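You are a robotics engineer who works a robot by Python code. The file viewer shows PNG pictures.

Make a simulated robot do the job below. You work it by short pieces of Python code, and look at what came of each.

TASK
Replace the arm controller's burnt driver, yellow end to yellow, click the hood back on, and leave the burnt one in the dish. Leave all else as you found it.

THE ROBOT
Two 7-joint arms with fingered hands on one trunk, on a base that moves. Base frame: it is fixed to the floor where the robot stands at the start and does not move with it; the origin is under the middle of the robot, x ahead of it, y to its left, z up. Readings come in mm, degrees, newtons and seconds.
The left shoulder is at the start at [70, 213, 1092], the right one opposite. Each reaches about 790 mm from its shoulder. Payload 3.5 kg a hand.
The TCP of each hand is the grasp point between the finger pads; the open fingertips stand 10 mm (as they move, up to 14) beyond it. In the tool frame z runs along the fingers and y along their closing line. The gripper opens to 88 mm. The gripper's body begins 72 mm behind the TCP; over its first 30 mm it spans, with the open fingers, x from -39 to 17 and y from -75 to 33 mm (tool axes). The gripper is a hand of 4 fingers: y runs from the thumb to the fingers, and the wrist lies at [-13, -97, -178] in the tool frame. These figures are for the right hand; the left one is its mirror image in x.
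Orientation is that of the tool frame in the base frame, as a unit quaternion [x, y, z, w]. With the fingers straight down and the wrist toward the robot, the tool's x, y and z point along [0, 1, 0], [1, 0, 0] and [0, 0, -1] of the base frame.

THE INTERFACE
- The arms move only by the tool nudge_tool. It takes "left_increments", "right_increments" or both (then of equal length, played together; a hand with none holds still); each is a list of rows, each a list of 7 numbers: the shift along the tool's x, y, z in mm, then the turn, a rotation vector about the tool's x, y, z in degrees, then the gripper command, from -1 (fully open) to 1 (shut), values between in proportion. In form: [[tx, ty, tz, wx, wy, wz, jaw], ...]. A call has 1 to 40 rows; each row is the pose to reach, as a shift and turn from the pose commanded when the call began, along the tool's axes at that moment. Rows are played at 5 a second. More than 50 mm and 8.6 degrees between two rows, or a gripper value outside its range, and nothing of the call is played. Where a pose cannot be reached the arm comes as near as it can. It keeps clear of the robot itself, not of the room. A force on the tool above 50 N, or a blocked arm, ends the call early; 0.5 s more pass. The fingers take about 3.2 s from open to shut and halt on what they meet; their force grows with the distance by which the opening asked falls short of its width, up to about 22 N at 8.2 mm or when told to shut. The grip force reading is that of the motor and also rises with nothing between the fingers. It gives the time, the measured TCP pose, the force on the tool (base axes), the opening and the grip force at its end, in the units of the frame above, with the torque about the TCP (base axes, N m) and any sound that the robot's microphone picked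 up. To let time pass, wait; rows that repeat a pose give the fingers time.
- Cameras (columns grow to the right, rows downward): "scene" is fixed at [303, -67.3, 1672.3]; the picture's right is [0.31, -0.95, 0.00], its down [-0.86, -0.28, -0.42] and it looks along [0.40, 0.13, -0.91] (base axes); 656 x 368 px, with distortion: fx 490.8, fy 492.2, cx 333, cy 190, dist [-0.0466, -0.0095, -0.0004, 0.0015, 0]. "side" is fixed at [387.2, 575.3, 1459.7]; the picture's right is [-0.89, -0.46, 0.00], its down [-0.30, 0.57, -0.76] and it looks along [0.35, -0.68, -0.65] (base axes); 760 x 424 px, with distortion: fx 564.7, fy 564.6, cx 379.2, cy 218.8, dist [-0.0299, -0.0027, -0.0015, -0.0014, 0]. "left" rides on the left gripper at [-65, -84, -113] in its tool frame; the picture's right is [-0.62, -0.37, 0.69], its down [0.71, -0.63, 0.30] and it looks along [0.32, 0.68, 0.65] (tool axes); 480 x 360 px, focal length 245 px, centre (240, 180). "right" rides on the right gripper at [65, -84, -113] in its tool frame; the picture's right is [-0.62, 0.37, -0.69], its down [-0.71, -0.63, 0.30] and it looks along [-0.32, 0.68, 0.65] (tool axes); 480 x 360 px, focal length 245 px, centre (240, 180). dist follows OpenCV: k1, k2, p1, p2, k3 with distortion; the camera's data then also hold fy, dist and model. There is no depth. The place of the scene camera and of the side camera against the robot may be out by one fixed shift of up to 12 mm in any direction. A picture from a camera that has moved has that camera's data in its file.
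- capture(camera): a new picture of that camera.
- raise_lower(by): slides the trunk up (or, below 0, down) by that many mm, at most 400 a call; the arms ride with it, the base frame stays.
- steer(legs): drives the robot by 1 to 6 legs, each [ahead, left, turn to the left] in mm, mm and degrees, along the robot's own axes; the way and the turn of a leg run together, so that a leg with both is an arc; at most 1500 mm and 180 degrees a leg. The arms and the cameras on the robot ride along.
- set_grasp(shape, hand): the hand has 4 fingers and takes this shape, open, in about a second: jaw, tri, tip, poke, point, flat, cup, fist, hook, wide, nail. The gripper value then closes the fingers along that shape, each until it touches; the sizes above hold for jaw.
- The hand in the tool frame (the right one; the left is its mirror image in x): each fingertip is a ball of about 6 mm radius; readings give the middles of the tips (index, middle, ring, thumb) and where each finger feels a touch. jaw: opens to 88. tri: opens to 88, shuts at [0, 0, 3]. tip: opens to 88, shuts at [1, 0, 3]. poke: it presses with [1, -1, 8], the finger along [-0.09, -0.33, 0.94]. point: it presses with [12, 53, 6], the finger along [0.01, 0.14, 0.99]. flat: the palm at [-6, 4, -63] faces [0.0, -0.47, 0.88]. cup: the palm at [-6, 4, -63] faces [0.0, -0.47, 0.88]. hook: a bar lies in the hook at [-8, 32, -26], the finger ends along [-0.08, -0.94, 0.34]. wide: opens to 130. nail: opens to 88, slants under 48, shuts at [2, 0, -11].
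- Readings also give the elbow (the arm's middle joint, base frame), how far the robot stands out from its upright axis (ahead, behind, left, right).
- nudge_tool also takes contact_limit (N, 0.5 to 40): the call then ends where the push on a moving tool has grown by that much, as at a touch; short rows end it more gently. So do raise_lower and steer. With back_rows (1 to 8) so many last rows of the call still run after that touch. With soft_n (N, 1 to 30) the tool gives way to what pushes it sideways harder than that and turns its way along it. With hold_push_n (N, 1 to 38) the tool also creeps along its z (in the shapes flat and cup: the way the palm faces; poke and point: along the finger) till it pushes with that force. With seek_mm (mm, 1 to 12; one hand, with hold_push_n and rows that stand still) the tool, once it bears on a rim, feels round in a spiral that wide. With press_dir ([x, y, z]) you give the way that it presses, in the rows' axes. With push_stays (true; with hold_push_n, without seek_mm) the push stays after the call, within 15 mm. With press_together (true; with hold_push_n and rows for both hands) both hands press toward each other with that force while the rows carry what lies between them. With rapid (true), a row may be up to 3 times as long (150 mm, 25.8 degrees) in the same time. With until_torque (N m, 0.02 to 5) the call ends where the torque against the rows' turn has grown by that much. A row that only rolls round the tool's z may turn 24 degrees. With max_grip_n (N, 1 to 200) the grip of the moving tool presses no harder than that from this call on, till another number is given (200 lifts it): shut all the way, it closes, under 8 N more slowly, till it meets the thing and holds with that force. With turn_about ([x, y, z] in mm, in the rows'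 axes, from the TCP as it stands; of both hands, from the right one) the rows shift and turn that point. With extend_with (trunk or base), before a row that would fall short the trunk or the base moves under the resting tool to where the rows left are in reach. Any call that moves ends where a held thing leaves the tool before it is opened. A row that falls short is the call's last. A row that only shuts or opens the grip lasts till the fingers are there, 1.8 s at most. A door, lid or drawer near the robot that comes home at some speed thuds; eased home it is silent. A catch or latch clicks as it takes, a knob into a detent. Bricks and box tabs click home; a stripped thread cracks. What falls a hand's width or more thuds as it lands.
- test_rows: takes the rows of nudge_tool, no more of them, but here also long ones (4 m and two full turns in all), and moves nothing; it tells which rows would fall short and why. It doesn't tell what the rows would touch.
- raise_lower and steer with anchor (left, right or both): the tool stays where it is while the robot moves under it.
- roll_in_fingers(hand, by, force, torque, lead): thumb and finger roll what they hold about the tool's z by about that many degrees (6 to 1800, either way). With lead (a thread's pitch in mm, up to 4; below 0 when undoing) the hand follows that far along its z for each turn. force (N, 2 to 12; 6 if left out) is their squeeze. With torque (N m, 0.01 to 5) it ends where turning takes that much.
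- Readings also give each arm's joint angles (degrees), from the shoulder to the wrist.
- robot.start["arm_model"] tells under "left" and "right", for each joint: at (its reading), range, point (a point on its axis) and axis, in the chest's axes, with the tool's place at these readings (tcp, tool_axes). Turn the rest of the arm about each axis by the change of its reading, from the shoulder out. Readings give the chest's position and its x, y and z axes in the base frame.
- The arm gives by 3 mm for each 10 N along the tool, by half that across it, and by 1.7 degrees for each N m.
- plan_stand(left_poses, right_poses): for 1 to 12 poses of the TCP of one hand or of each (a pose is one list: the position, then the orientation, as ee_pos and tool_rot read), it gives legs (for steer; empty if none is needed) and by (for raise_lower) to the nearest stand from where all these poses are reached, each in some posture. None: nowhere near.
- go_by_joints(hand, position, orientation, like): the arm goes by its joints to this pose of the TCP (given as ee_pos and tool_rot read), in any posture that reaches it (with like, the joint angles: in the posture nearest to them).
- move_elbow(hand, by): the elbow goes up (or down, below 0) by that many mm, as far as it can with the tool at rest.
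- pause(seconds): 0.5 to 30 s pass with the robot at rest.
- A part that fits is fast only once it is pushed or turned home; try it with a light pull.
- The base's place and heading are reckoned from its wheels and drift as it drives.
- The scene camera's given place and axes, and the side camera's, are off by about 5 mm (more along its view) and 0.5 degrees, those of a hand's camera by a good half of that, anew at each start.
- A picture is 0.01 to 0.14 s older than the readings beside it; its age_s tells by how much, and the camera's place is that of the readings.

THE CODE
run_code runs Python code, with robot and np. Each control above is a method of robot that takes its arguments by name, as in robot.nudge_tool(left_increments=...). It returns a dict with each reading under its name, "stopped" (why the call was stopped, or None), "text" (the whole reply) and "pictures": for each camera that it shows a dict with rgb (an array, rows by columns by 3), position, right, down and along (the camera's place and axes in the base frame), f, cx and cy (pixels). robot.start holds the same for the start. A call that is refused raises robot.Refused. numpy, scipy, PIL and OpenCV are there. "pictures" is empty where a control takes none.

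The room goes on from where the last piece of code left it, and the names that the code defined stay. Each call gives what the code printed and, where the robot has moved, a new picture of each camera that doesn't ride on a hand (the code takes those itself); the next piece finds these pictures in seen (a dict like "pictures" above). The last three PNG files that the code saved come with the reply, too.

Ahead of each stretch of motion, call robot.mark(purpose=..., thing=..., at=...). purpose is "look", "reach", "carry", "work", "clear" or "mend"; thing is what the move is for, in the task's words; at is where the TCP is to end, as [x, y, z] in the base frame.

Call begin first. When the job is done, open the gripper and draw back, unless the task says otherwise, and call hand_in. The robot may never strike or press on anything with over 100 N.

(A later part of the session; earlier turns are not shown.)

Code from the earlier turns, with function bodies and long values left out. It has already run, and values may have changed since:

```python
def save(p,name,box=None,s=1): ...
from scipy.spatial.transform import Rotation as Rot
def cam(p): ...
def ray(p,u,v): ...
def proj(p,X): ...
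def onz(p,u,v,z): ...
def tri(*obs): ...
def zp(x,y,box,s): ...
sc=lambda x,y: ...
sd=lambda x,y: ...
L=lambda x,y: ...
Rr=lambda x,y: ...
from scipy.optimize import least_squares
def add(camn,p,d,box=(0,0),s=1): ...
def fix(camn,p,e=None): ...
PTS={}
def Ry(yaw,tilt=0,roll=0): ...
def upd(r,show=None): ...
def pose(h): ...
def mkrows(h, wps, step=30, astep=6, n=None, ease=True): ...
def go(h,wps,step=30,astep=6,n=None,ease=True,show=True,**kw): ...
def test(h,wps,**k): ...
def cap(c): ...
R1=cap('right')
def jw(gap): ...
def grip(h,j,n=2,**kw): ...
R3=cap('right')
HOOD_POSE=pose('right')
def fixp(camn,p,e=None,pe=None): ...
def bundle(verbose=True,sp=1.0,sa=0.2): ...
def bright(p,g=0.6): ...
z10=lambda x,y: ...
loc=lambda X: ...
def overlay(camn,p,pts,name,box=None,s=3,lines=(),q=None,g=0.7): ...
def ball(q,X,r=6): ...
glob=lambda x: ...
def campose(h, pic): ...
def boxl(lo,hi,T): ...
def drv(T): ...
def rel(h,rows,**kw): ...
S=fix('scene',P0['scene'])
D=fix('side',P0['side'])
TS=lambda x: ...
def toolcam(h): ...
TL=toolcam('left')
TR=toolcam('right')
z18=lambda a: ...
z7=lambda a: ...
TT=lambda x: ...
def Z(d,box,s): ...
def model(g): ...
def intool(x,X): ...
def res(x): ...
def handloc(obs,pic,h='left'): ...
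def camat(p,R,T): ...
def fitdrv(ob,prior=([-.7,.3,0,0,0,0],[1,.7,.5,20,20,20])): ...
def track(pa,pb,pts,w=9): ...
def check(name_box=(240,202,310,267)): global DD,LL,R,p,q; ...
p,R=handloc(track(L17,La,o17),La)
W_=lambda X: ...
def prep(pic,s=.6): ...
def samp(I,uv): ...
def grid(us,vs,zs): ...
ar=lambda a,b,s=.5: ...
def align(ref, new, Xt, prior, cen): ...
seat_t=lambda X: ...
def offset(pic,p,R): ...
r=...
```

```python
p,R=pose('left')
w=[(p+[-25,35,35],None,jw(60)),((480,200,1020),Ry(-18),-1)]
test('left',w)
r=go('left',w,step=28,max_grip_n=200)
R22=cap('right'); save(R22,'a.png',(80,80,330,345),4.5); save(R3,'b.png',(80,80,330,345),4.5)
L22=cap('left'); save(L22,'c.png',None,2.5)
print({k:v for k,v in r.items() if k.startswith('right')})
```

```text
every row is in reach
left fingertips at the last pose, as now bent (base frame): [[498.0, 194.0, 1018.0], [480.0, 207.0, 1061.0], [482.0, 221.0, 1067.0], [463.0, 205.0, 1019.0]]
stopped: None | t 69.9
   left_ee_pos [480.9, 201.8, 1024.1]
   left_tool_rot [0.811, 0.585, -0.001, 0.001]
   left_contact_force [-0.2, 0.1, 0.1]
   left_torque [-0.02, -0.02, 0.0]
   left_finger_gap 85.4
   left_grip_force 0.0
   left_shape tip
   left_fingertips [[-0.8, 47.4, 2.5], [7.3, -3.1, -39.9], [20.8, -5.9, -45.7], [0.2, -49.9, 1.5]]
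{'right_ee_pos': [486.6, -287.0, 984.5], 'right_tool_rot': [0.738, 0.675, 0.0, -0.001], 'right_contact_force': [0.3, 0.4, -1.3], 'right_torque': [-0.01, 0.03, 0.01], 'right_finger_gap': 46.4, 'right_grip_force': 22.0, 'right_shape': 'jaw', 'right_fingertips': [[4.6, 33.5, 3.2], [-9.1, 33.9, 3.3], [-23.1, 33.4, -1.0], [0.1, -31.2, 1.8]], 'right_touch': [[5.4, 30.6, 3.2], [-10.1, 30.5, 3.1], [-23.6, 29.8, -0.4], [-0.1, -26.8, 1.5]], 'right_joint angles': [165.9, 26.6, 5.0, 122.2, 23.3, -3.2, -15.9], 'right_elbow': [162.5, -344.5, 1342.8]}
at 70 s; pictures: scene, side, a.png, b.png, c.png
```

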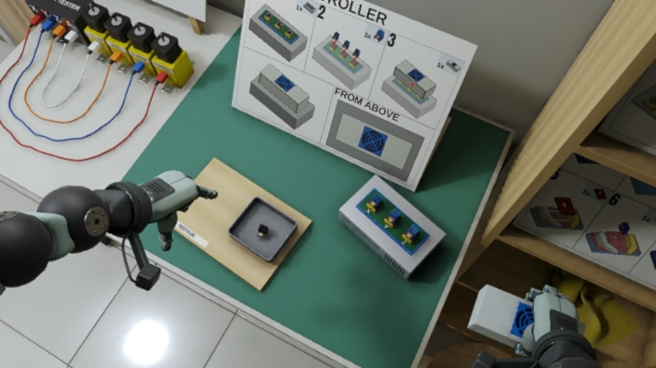

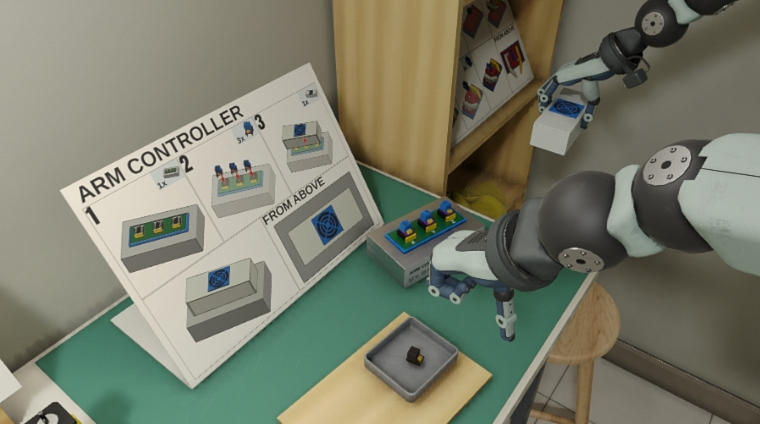

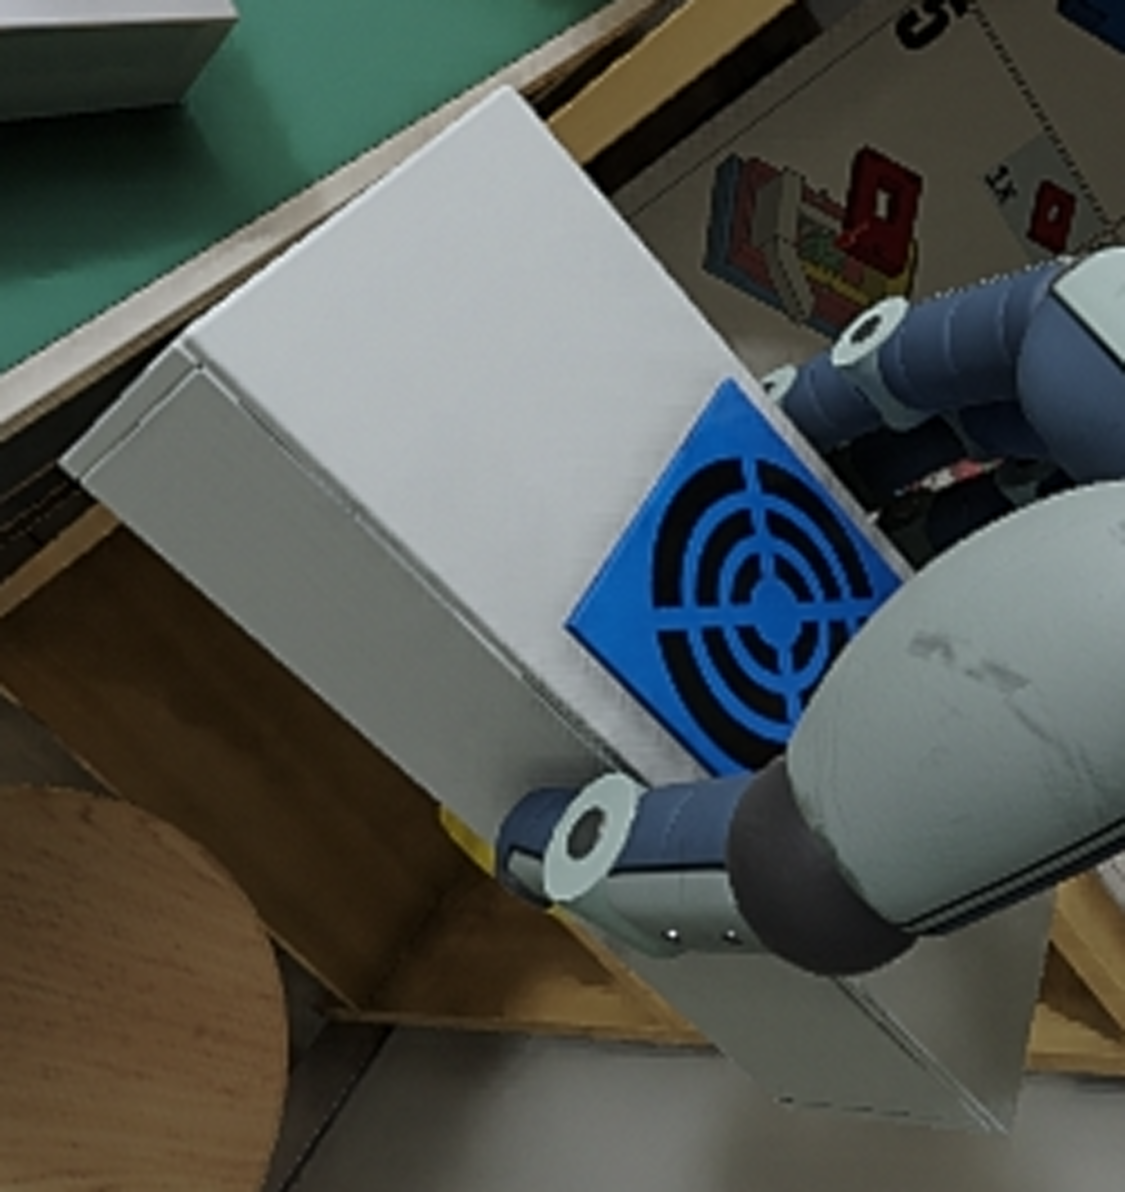

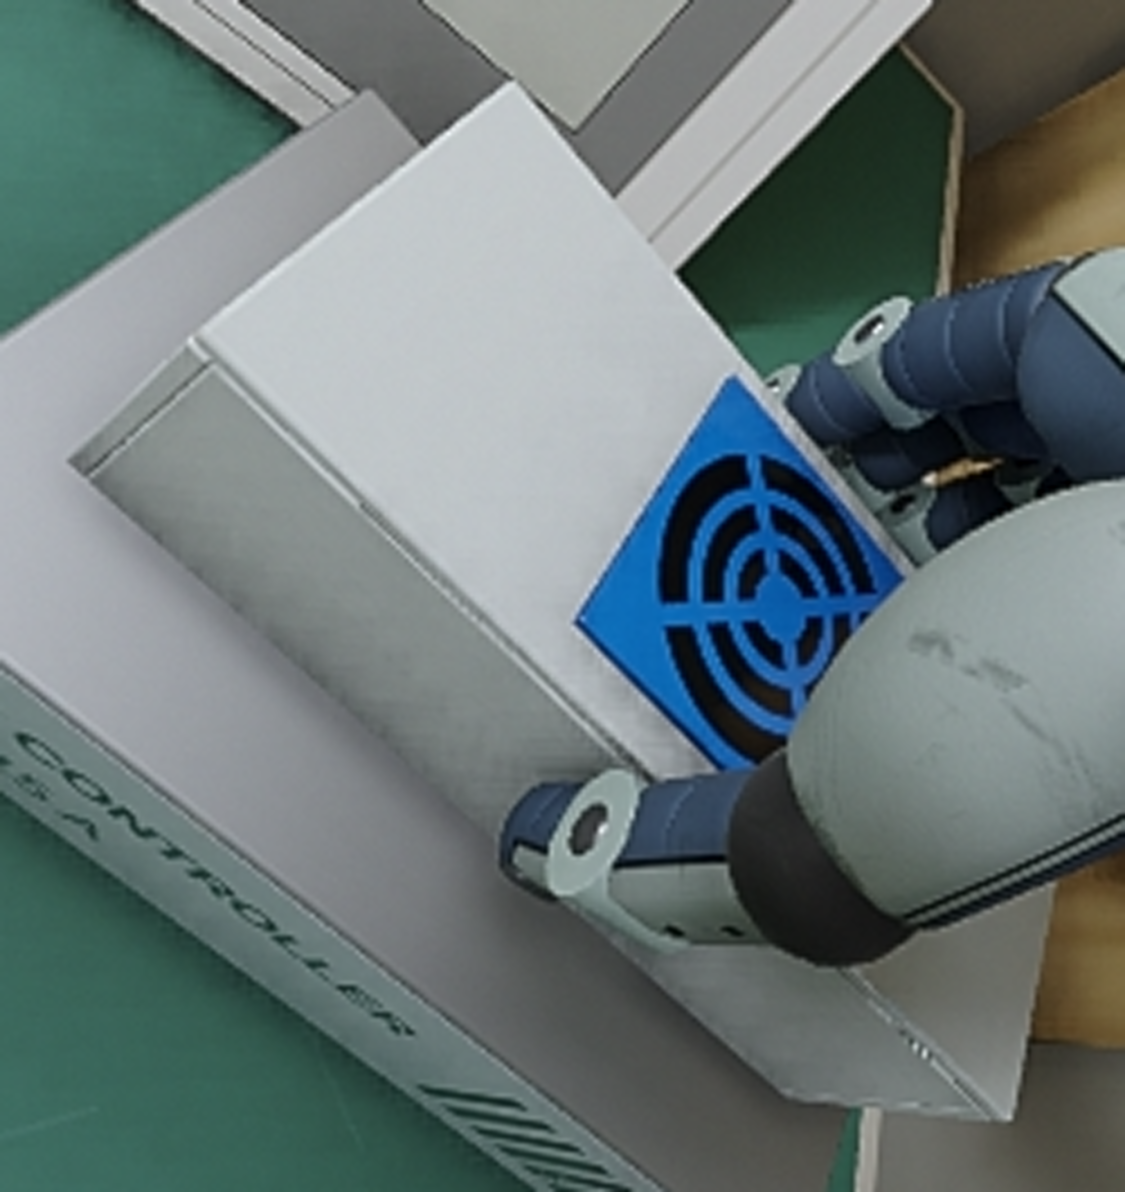

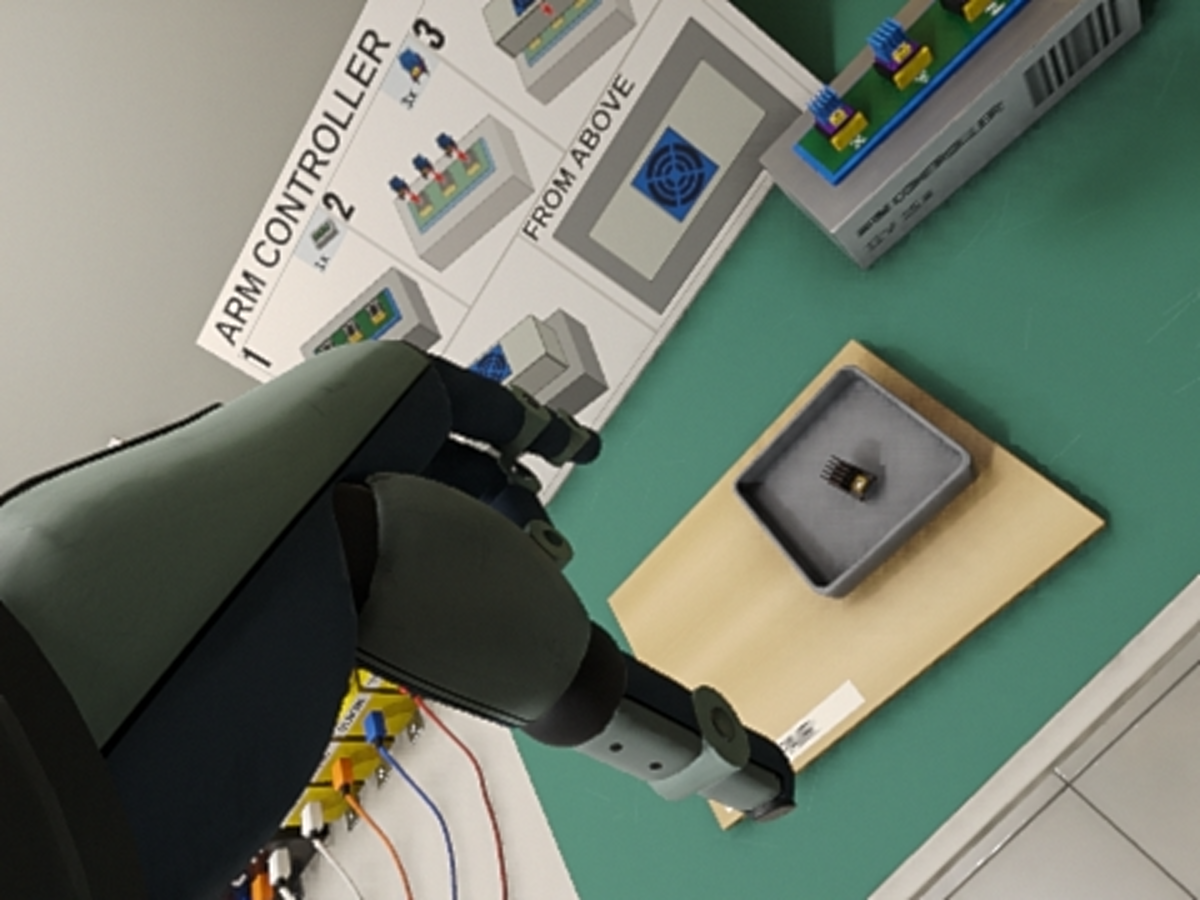

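```python
# hood model in the controller's frame, seated
HM=dict(Hnl=[-28.8,69.3,41.6],Hfl=[28.8,69.3,41.6],Hnr=[-28.8,-69.3,41.6],bnl=[-28.8,69.3,.8],bnr=[-28.8,-69.3,.8],fnl=[-22.6,22.6,43.6],ffl=[22.6,22.6,43.6],fan=[0,0,43.8])
BM=dict(nlt=[-45,84,0],flt=[45+50.5-45,84,0],nlb=[-45,84,-41.4])
BM=dict(nlt=loc(PTS['base nl top']),flt=loc(PTS['base fl top']),nlb=loc(PTS['base nl bot']))
h3=Z(dict(Hnl=(198,336),Hfl=(513,78),Hnr=(1012,1121),bnl=(66,460),bnr=(788,1097),fnl=(574,622),ffl=(734,372),fan=(777,584)),(80,80),4.5)
h22=Z(dict(Hnl=(184,336),Hfl=(506,84),Hnr=(1008,1133),bnl=(58,462),bnr=(779,1102),fnl=(565,626),ffl=(728,375),fan=(769,589)),(80,80),4.5)
for h in(h3,h22): h.pop('fan')
A0=np.array([[0,1,0],[1,0,0],[0,0,-1.]])
def tf(y,X): return Rot.from_rotvec(np.radians(y[3:])).apply((np.array(X,float)-[0,0,25])@A0.T)+y[:3]
def fit(ob,Mo,y0=np.zeros(6),sg=np.ones(6)*50):
    f=lambda y:np.r_[((proj(TR,tf(y,[Mo[k] for k in ob]))-np.array(list(ob.values())))/.4).ravel(),(y-y0)/sg]
    s=least_squares(f,y0); return s.x,s.fun
y3,e=fit(h3,HM);print(y3,e); y22,e=fit(h22,HM);print(y22,e)
print(np.round(y22-y3,2).tolist())
tg=np.array([632.7,-69.3,888.])
w=[((585,-135,965),Ry(-20),1),(tg+[-5,-7,58],Ry(-25.5),1),(tg+[0,0,30],Ry(-26),1),(tg,Ry(-26),1)]
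test('right',w)
robot.mark(purpose='carry',thing='hood',at=[633,-69,882])
r=go('right',w,step=22)
R23=cap('right'); print(campose('right',R23)[0])
save(R23,'a.png',(0,80,330,360),4); save(R3,'b.png',(0,80,330,360),4)
L23=cap('left'); save(L23,'c.png',(290,0,480,120),6)
```

```text
[-2.   3.  -0.4 -1.  -0.2  0.3] [-2.1 -1.2  0.6  0.7 -0.6  0.8  0.3  2.  -0.6 -1.4  2.2 -1.4  0.4  1.
 -0.   0.1 -0.  -0.  -0.   0. ]
[-1.6  1.9  0.1 -1.1 -0.4  0.7] [-1.4 -0.4  1.  -0.9 -1.9 -0.4  0.1  1.9  1.1  0.4  1.2 -1.6  0.4  1.4
 -0.   0.   0.  -0.  -0.   0. ]
[0.35, -1.04, 0.44, -0.11, -0.23, 0.42]
every row is in reach
right fingertips at the last pose, as now bent (base frame): [[666.0, -80.0, 884.0], [660.0, -92.0, 884.0], [654.0, -105.0, 888.0], [605.0, -56.0, 885.0]]
stopped: None | t 74.6
   right_ee_pos [632.4, -69.8, 887.4]
   right_tool_rot [0.847, 0.531, 0.0, 0.003]
   right_contact_force [-0.5, 0.5, -1.0]
   right_torque [-0.02, 0.01, 0.01]
   right_finger_gap 46.4
   right_grip_force 22.1
   right_shape jaw
   right_fingertips [[4.6, 33.5, 3.2], [-9.1, 33.9, 3.3], [-23.1, 33.4, -1.0], [1.3, -31.5, 1.8]]
   right_touch [[5.3, 31.3, 2.2], [-9.4, 30.4, 2.9], [-23.5, 29.5, 0.2], [0.7, -27.0, 2.1]]
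[632.2 -68.1 887.6]
at 75 s; pictures: scene, side, a.png, b.png, c.png
```

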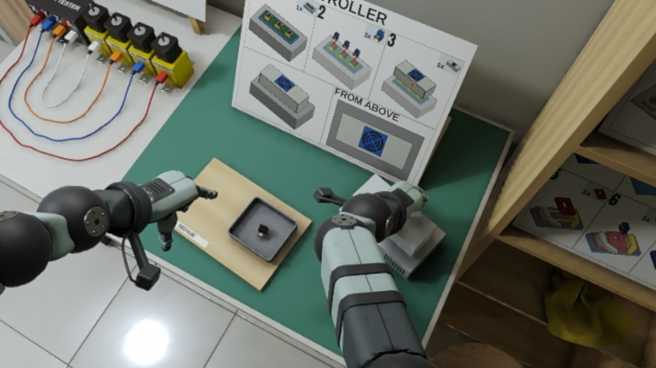

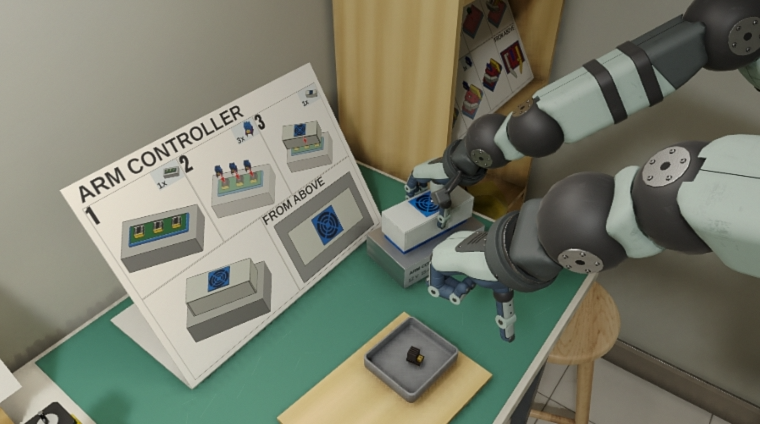

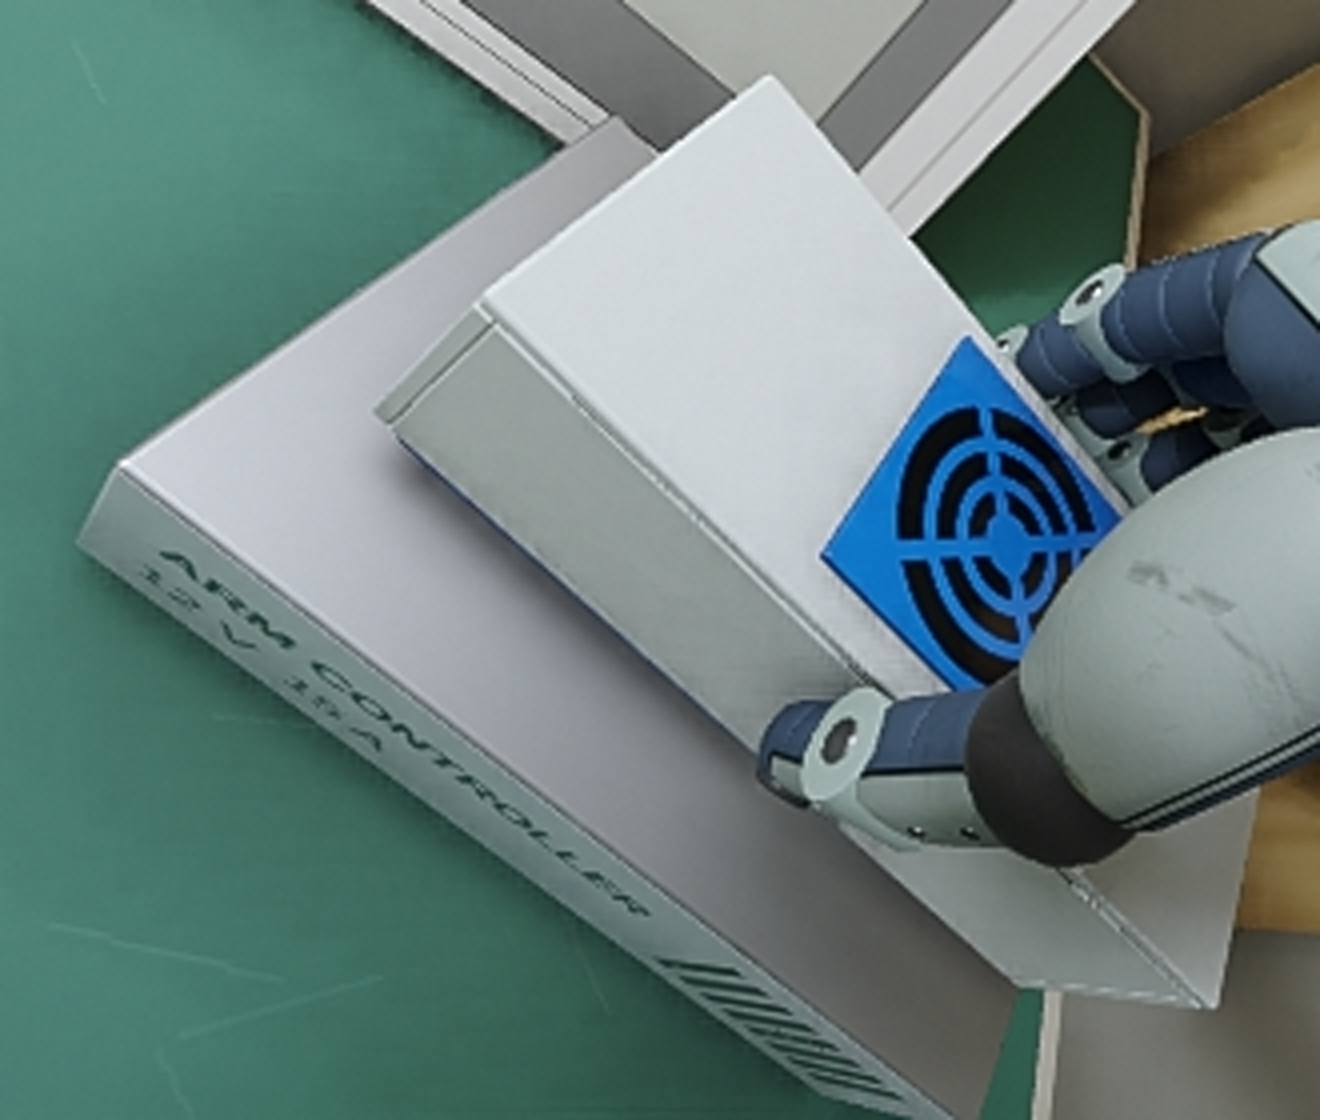

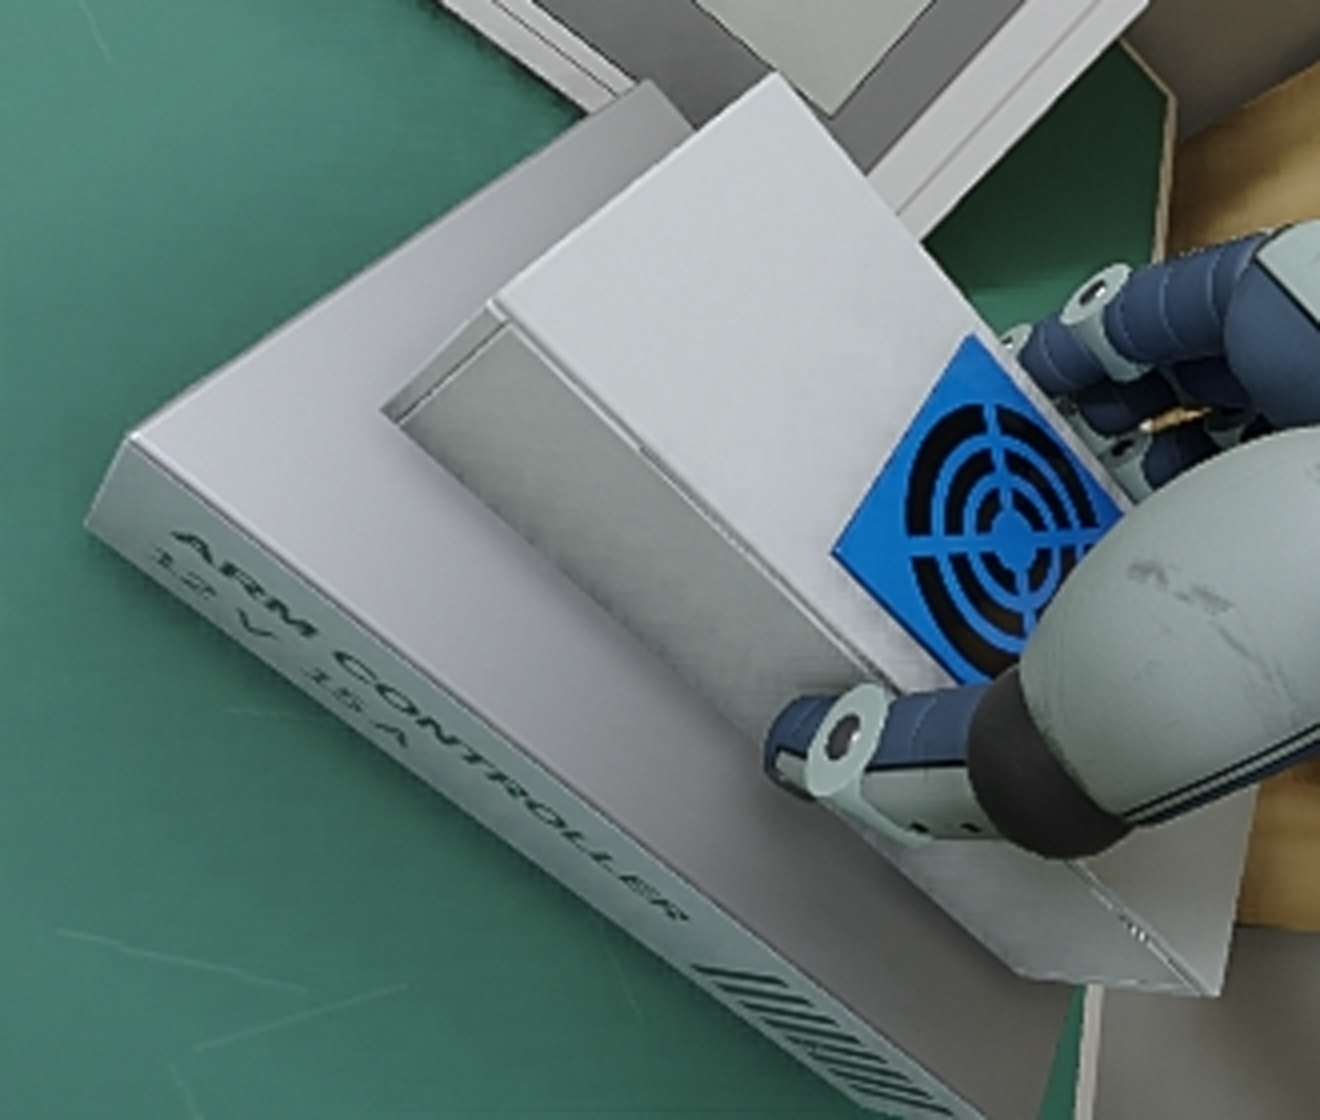

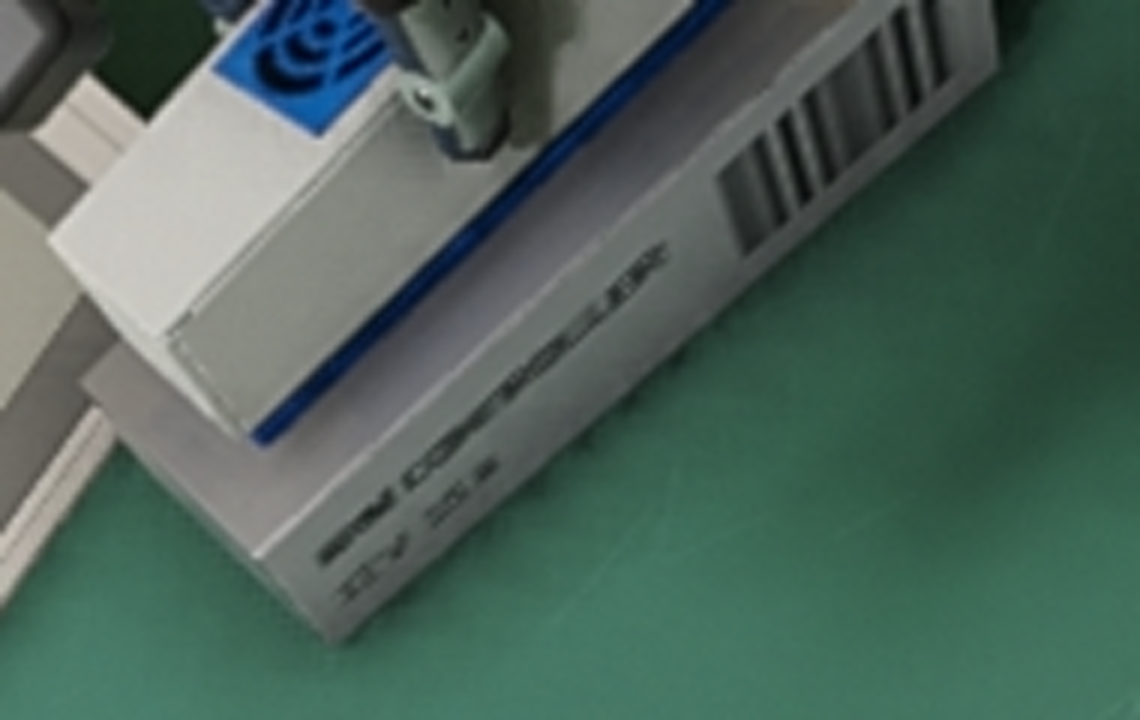

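```python
h23=Z(dict(Hnl=(481,299),Hfl=(769,72),Hnr=(1217,1009),bnl=(371,410),bnr=(1014,983),fnl=(819,556),ffl=(967,333)),(0,80),4)
y23,e=fit(h23,HM);print(y23,e)
def inv(y,Xt): return Rot.from_rotvec(np.radians(y[3:])).inv().apply(Xt-y[:3])@A0+[0,0,25]
def bp(uv,ax,val):
    c,d=ray(TR,*uv); a=inv(y3,c); b=inv(y3,c+d)-a; return a+b*(val-a[ax])/b[ax]
b3=Z(dict(nlt=(128,432),flt=(647,77),nlb=(83,522),arm=(245,585),r=(670,905),vent=(725,975),a15=(385,730)),(0,80),4)
B3={k:bp(b3[k],*((2,0) if k in('nlt','flt') else (0,-45.3))) for k in b3}
b3['sheet']=zp(396,38,(0,0),2.5)
B3['sheet']=bp(b3['sheet'],2,loc(tri((fixp('right',R1),)+zp(308,131,(0,0),2.5),(S,)+zp(892,45,(150,130),4),(D,)+zp(231,219,(270,170),4))[0])[2])
b3['tab']=zp(1172,95,(0,80),4); B3['tab']=bp(b3['tab'],2,-43)
print(B3)
b23=track(R3,R23,b3,7); print({k:(np.round((np.array(v)-[0,80]+.5)*4)).tolist() for k,v in b23.items()})
yb,e=fit(b23,B3,y3+[0,0,13.3,0,0,0],np.array([2,2,1,.3,.3,.3]));print(yb,e)
def hoodoff(yb,yh):
    for k,X in dict(c=[0,0,0],nl=[-28,69,0],fl=[28,69,0],nr=[-28,-69,0],fr=[28,-69,0]).items(): print(k,np.round(inv(yb,tf(yh,X))-X,2).tolist())
    print('rot needed',np.round(yb[3:]-yh[3:],2).tolist())
hoodoff(yb,y23)
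```

```text
[-1.5  1.7 -0.3 -1.4 -0.7  0.8] [-2.  -1.2  1.   0.2 -1.8  0.2  0.   2.1  0.8 -0.6  2.  -1.4  0.4  1.3
 -0.   0.  -0.  -0.  -0.   0. ]
{'nlt': array([-48.9,  84.5,   0. ]), 'flt': array([48.8, 84.5,  0. ]), 'nlb': array([-45.3,  87.6, -68.1]), 'arm': array([-45.3,  64.1, -37.8]), 'r': array([-45.3, -21.2, -34.9]), 'vent': array([-45.3, -46.9, -51.2]), 'a15': array([-45.3,  31.4, -57.9]), 'sheet': array([ 87.4, 129.6,  15.6]), 'tab': array([320.8, -33.6, -43. ])}
weak flt 0.78594970703125
{'nlt': [118.0, 460.0], 'flt': [620.0, 110.0], 'nlb': [76.0, 541.0], 'arm': [228.0, 601.0], 'r': [632.0, 902.0], 'vent': [689.0, 968.0], 'a15': [362.0, 736.0], 'sheet': [604.0, -205.0], 'tab': [1145.0, 112.0]}
[-2.2  3.4 13.  -0.9  0.1  0.3] [-0.4  0.5 -2.6  2.7 -0.7 -2.   0.3 -1.   1.6  0.4  0.4  0.8  0.9 -0.6
  0.6 -0.7  0.2  0.3 -0.1  0.2  0.1  0.6  1.   0.2]
c [-1.25, 0.42, 13.26]
nl [-0.64, 0.65, 12.05]
fl [-0.64, 0.16, 12.58]
nr [-1.86, 0.67, 13.95]
fr [-1.87, 0.18, 14.48]
rot needed [0.53, 0.79, -0.51]
at 75 s; pictures: none, as the robot has not moved
```

```python
for k in('nlb','arm','r','vent','a15'): B3[k]=bp(b3[k],0,-48.9)
print({k:B3[k] for k in('nlb','arm','r','vent','a15')}, loc(PTS['base nl top']))
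for k,z in dict(nlb=-41.4,arm=-14,r=-14,vent=-21,a15=-29).items(): B3[k]=bp(b3[k],2,z)
print({k:B3[k] for k in('nlb','arm','r','vent','a15')})
b23['flt']=zp(615,113,(0,80),4)
yb,e=fit(b23,B3,y3+[0,0,13.3,0,0,0],np.array([2,2,1,.3,.3,.3]));print(np.round(yb-y3,2).tolist(),e)
print('by readings',np.degrees((pose('right')[1].inv()*HOOD_POSE[1]).as_rotvec()))
hoodoff(yb,y23)
# dense fit of the hood
XH=np.r_[grid(ar(-21,18,.8),ar(-3,25,.8),43.7),grid(ar(-25,-21,.8),ar(-8,25,.8),43.7),grid(-28.8,ar(63,68.5,.5),ar(3,41,1.5)),grid(-28.8,ar(2,66,2),ar(36,41.6,.5)),grid(ar(-28.5,-25,.5),ar(2,66,2),41.6),grid(-28.8,ar(-66,-42,1),ar(36,41.6,.5)),grid(ar(-28.5,-25,.5),ar(-66,-42,1),41.6)]
def hooddense(pic):
    global TL
    T0=TL; TL=TR
    try: y,f,e=align(R3,pic,tf(y3,XH),(np.zeros(6),[1,1,1,1,1,1]),y3[:3])
    finally: TL=T0
    print('dense',np.round(y,2).tolist(),e); return y3+y[:6]
yh=hooddense(R23); hoodoff(yb,yh)
```

```text
{'nlb': array([-48.9,  85.4, -49.5]), 'arm': array([-48.9,  64.1, -21.9]), 'r': array([-48.9, -13.6, -19.3]), 'vent': array([-48.9, -37. , -34.1]), 'a15': array([-48.9,  34.3, -40.2])} [-49.4  84.    0.3]
{'nlb': array([-50.5,  84.5, -41.4]), 'arm': array([-50.7,  64. , -14. ]), 'r': array([-50.1, -11. , -14. ]), 'vent': array([-51.7, -29.4, -21. ]), 'a15': array([-51.2,  36.2, -29. ])}
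[-0.07, 0.55, 12.96, 0.28, -0.0, 0.02] [-0.2  0.1  0.1  0.1  0.2  0.   0.1  0.1  0.6 -0.1 -1.2  0.   0.4 -0.1
 -0.3 -0.3  0.3  0.2 -0.   0.3 -0.3  0.9 -0.   0.1]
by readings [ 0.4 -0.  -0. ]
c [-1.39, 0.3, 12.86]
nl [-0.74, 0.55, 11.97]
fl [-0.74, 0.03, 12.59]
nr [-2.04, 0.57, 13.14]
fr [-2.05, 0.04, 13.76]
rot needed [0.63, 0.49, -0.54]
dense [0.37, -1.39, -0.13, -0.2, -0.71, 0.63, 0.94, -0.0] 0.3009362745346714
c [-1.56, 0.09, 13.12]
nl [-0.83, 0.37, 12.03]
fl [-0.83, -0.22, 12.5]
nr [-2.29, 0.39, 13.73]
fr [-2.3, -0.2, 14.2]
rot needed [0.48, 0.7, -0.61]
at 75 s; pictures: none, as the robot has not moved
```

```python
r=rel('right',[[-.1,.7,2,.3,.3,-.3,1],[-.2,1.35,4.5,.55,.6,-.57,1]],turn_about=[-2,2,25],contact_limit=4)
def hcheck(prev,bprev,dz):
    pic=cap('right'); b=track(prev,pic,bprev,7)
    yb,e=fit(b,B3,y3+[0,0,dz,0,0,0],np.array([2,2,1,.5,.5,.5]));print(np.round(yb-y3,2).tolist(),e)
    yh=hooddense(pic); hoodoff(yb,yh)
    save(pic,'a.png',(0,80,330,360),4); save(cap('left'),'c.png',(290,0,480,120),6)
    return pic,b
R24,b24=hcheck(R23,b23,r['right_ee_pos'][2]-874.2)
```

```text
stopped: None | t 75.4
   right_ee_pos [635.8, -70.3, 882.5]
   right_tool_rot [0.845, 0.535, -0.001, -0.006]
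   right_contact_force [-0.8, -0.2, -0.4]
   right_torque [0.0, -0.01, 0.02]
   right_finger_gap 46.4
   right_grip_force 21.2
   right_shape jaw
   right_fingertips [[4.6, 33.5, 3.2], [-9.1, 33.9, 3.3], [-23.1, 33.4, -1.0], [1.3, -31.5, 1.8]]
   right_touch [[5.6, 31.0, 3.5], [-9.1, 29.6, 2.8], [-23.5, 29.8, 0.1], [1.5, -26.4, 2.1]]
[0.19, -2.64, 8.19, -0.34, -0.48, 0.45] [ 0.1 -0.5 -0.4 -0.2  0.9  0.6 -0.3 -0.2  1.9  0.4 -2.8  0.3  0.7  0.2
 -0.2 -0.7 -0.6  0.1  0.1 -1.3 -0.1 -0.7 -1.   0.9]
dense [0.4, -1.33, -0.08, -0.27, -0.59, 0.58, 0.97, 0.0] 0.2900155102524999
c [1.48, 0.09, 8.25]
nl [1.64, 0.15, 8.14]
fl [1.64, 0.02, 8.07]
nr [1.32, 0.15, 8.42]
fr [1.32, 0.02, 8.35]
rot needed [-0.07, 0.11, -0.14]
at 75 s; pictures: scene, side, a.png, c.png
```

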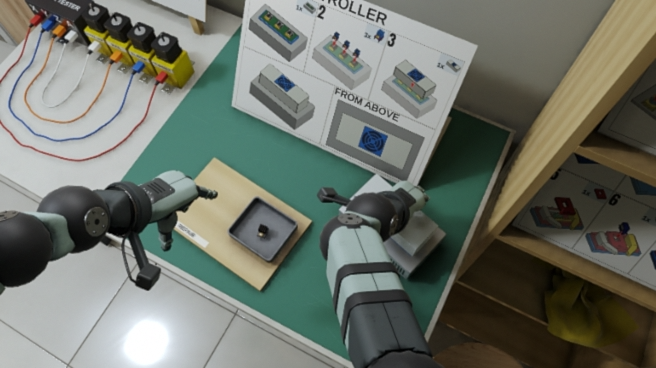

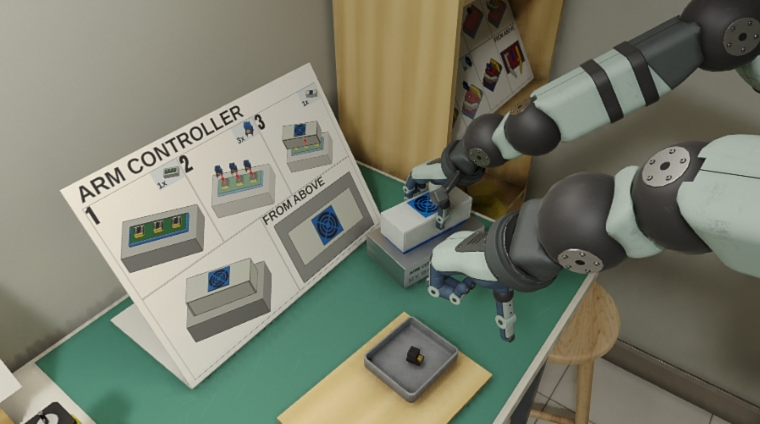

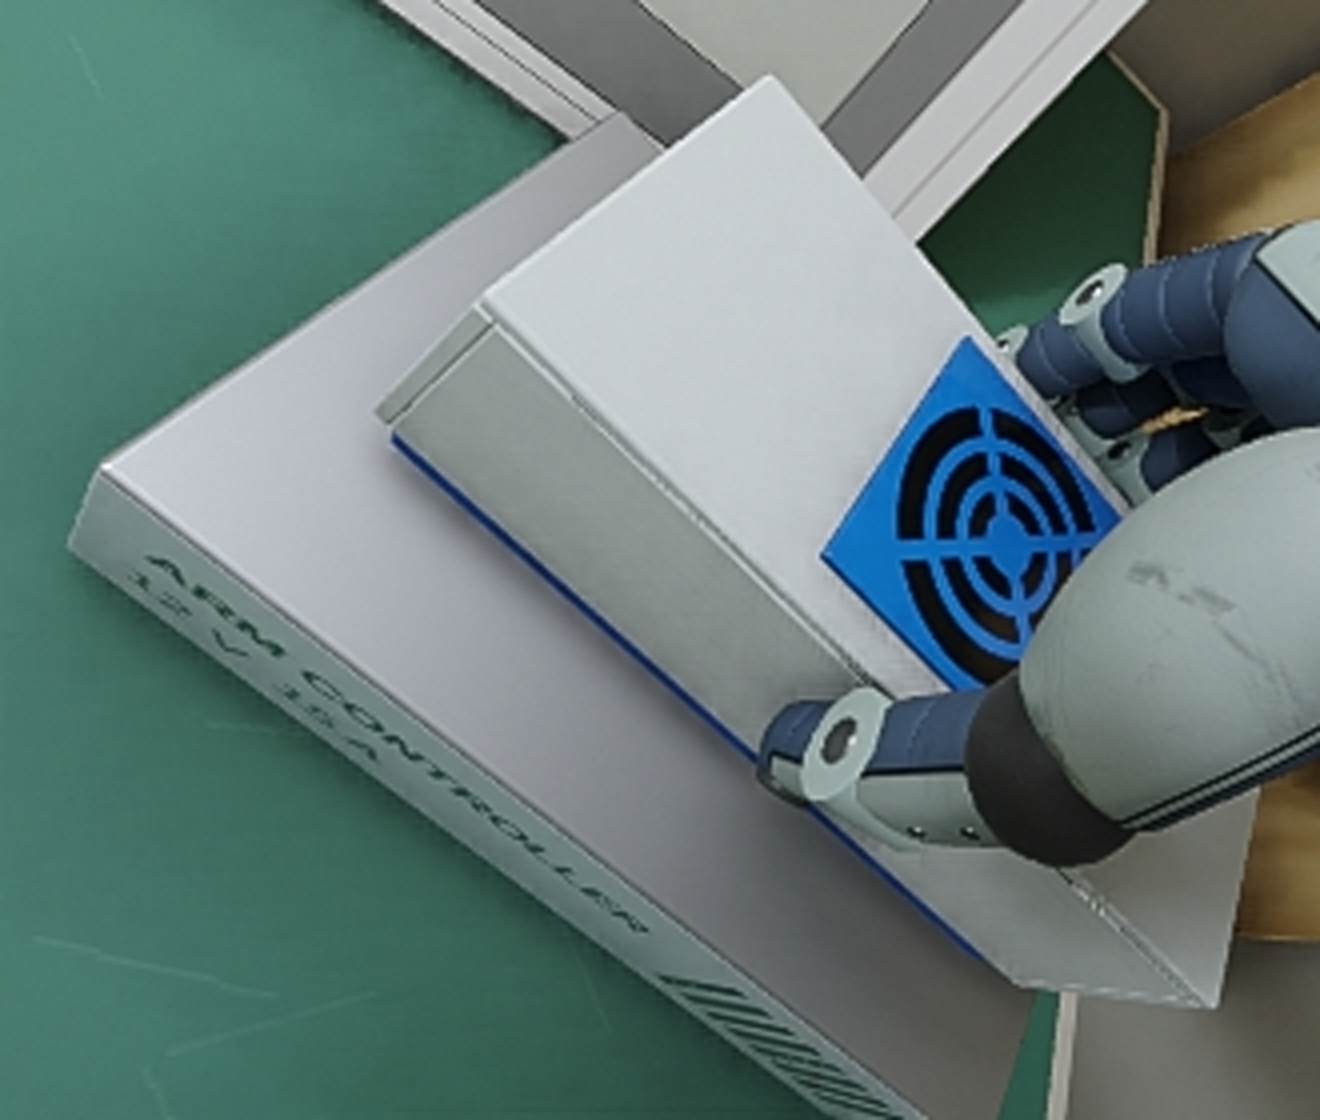

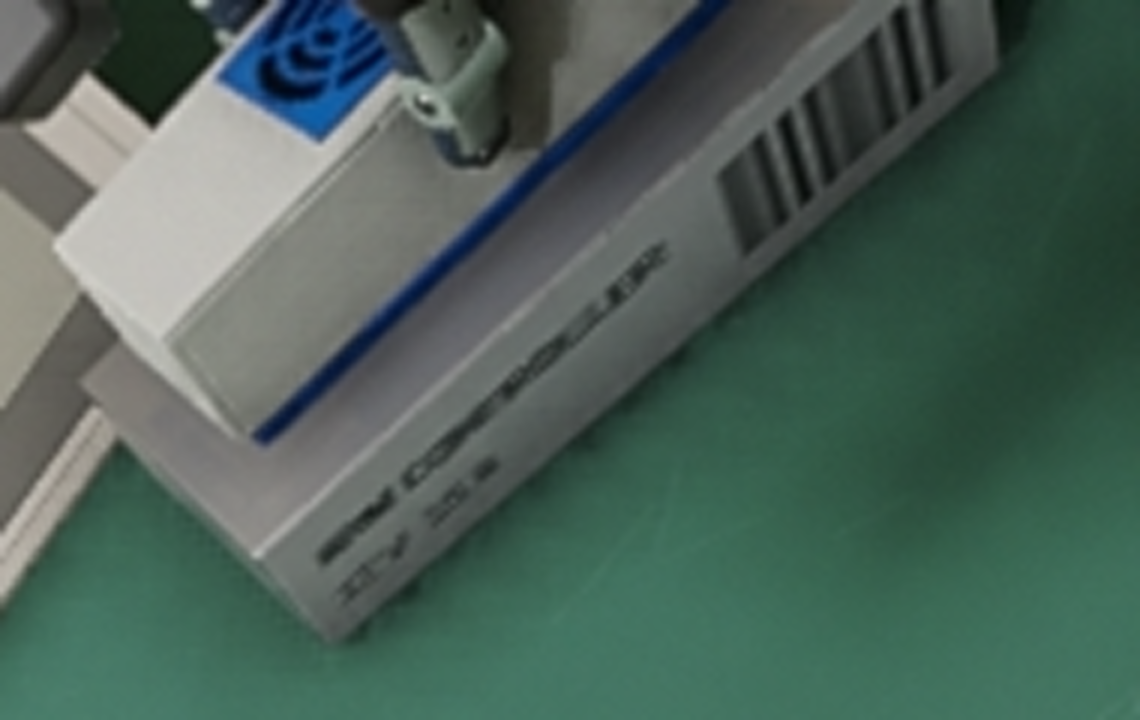

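```python
r=rel('right',[[0,-.7,.3,0,0,0,1],[0,-1.15,1.0,0,.05,-.1,1]],contact_limit=4)
R25,b25=hcheck(R24,b24,r['right_ee_pos'][2]-874.2)
```

```text
stopped: None | t 76.3
   right_ee_pos [633.0, -70.4, 882.0]
   right_tool_rot [0.845, 0.535, -0.001, -0.007]
   right_contact_force [-1.1, 0.3, -0.8]
   right_torque [-0.01, 0.0, 0.0]
   right_finger_gap 46.5
   right_grip_force 22.0
   right_shape jaw
   right_fingertips [[4.6, 33.5, 3.2], [-9.1, 33.9, 3.3], [-23.1, 33.4, -1.0], [1.3, -31.5, 1.8]]
   right_touch [[5.1, 30.9, 3.3], [-8.7, 31.1, 3.3], [-23.0, 30.0, 0.0], [1.7, -26.2, 1.7]]
[0.04, -0.75, 7.28, -0.42, -0.45, 0.5] [ 0.1 -0.2 -0.1 -0.6  0.6  0.6 -0.4 -0.   1.2  0.5 -2.  -0.2  0.6 -0.
 -0.  -0.2 -0.6  0.1  0.  -0.4 -0.5 -0.8 -0.9  1. ]
dense [0.55, -1.24, -0.2, -0.09, -0.36, 0.28, 0.97, 0.0] 0.2973845007540502
c [-0.45, 0.47, 7.5]
nl [-0.72, 0.36, 7.77]
fl [-0.72, 0.57, 7.44]
nr [-0.18, 0.36, 7.55]
fr [-0.18, 0.57, 7.23]
rot needed [-0.33, -0.09, 0.22]
at 76 s; pictures: scene, side, a.png, c.png
```

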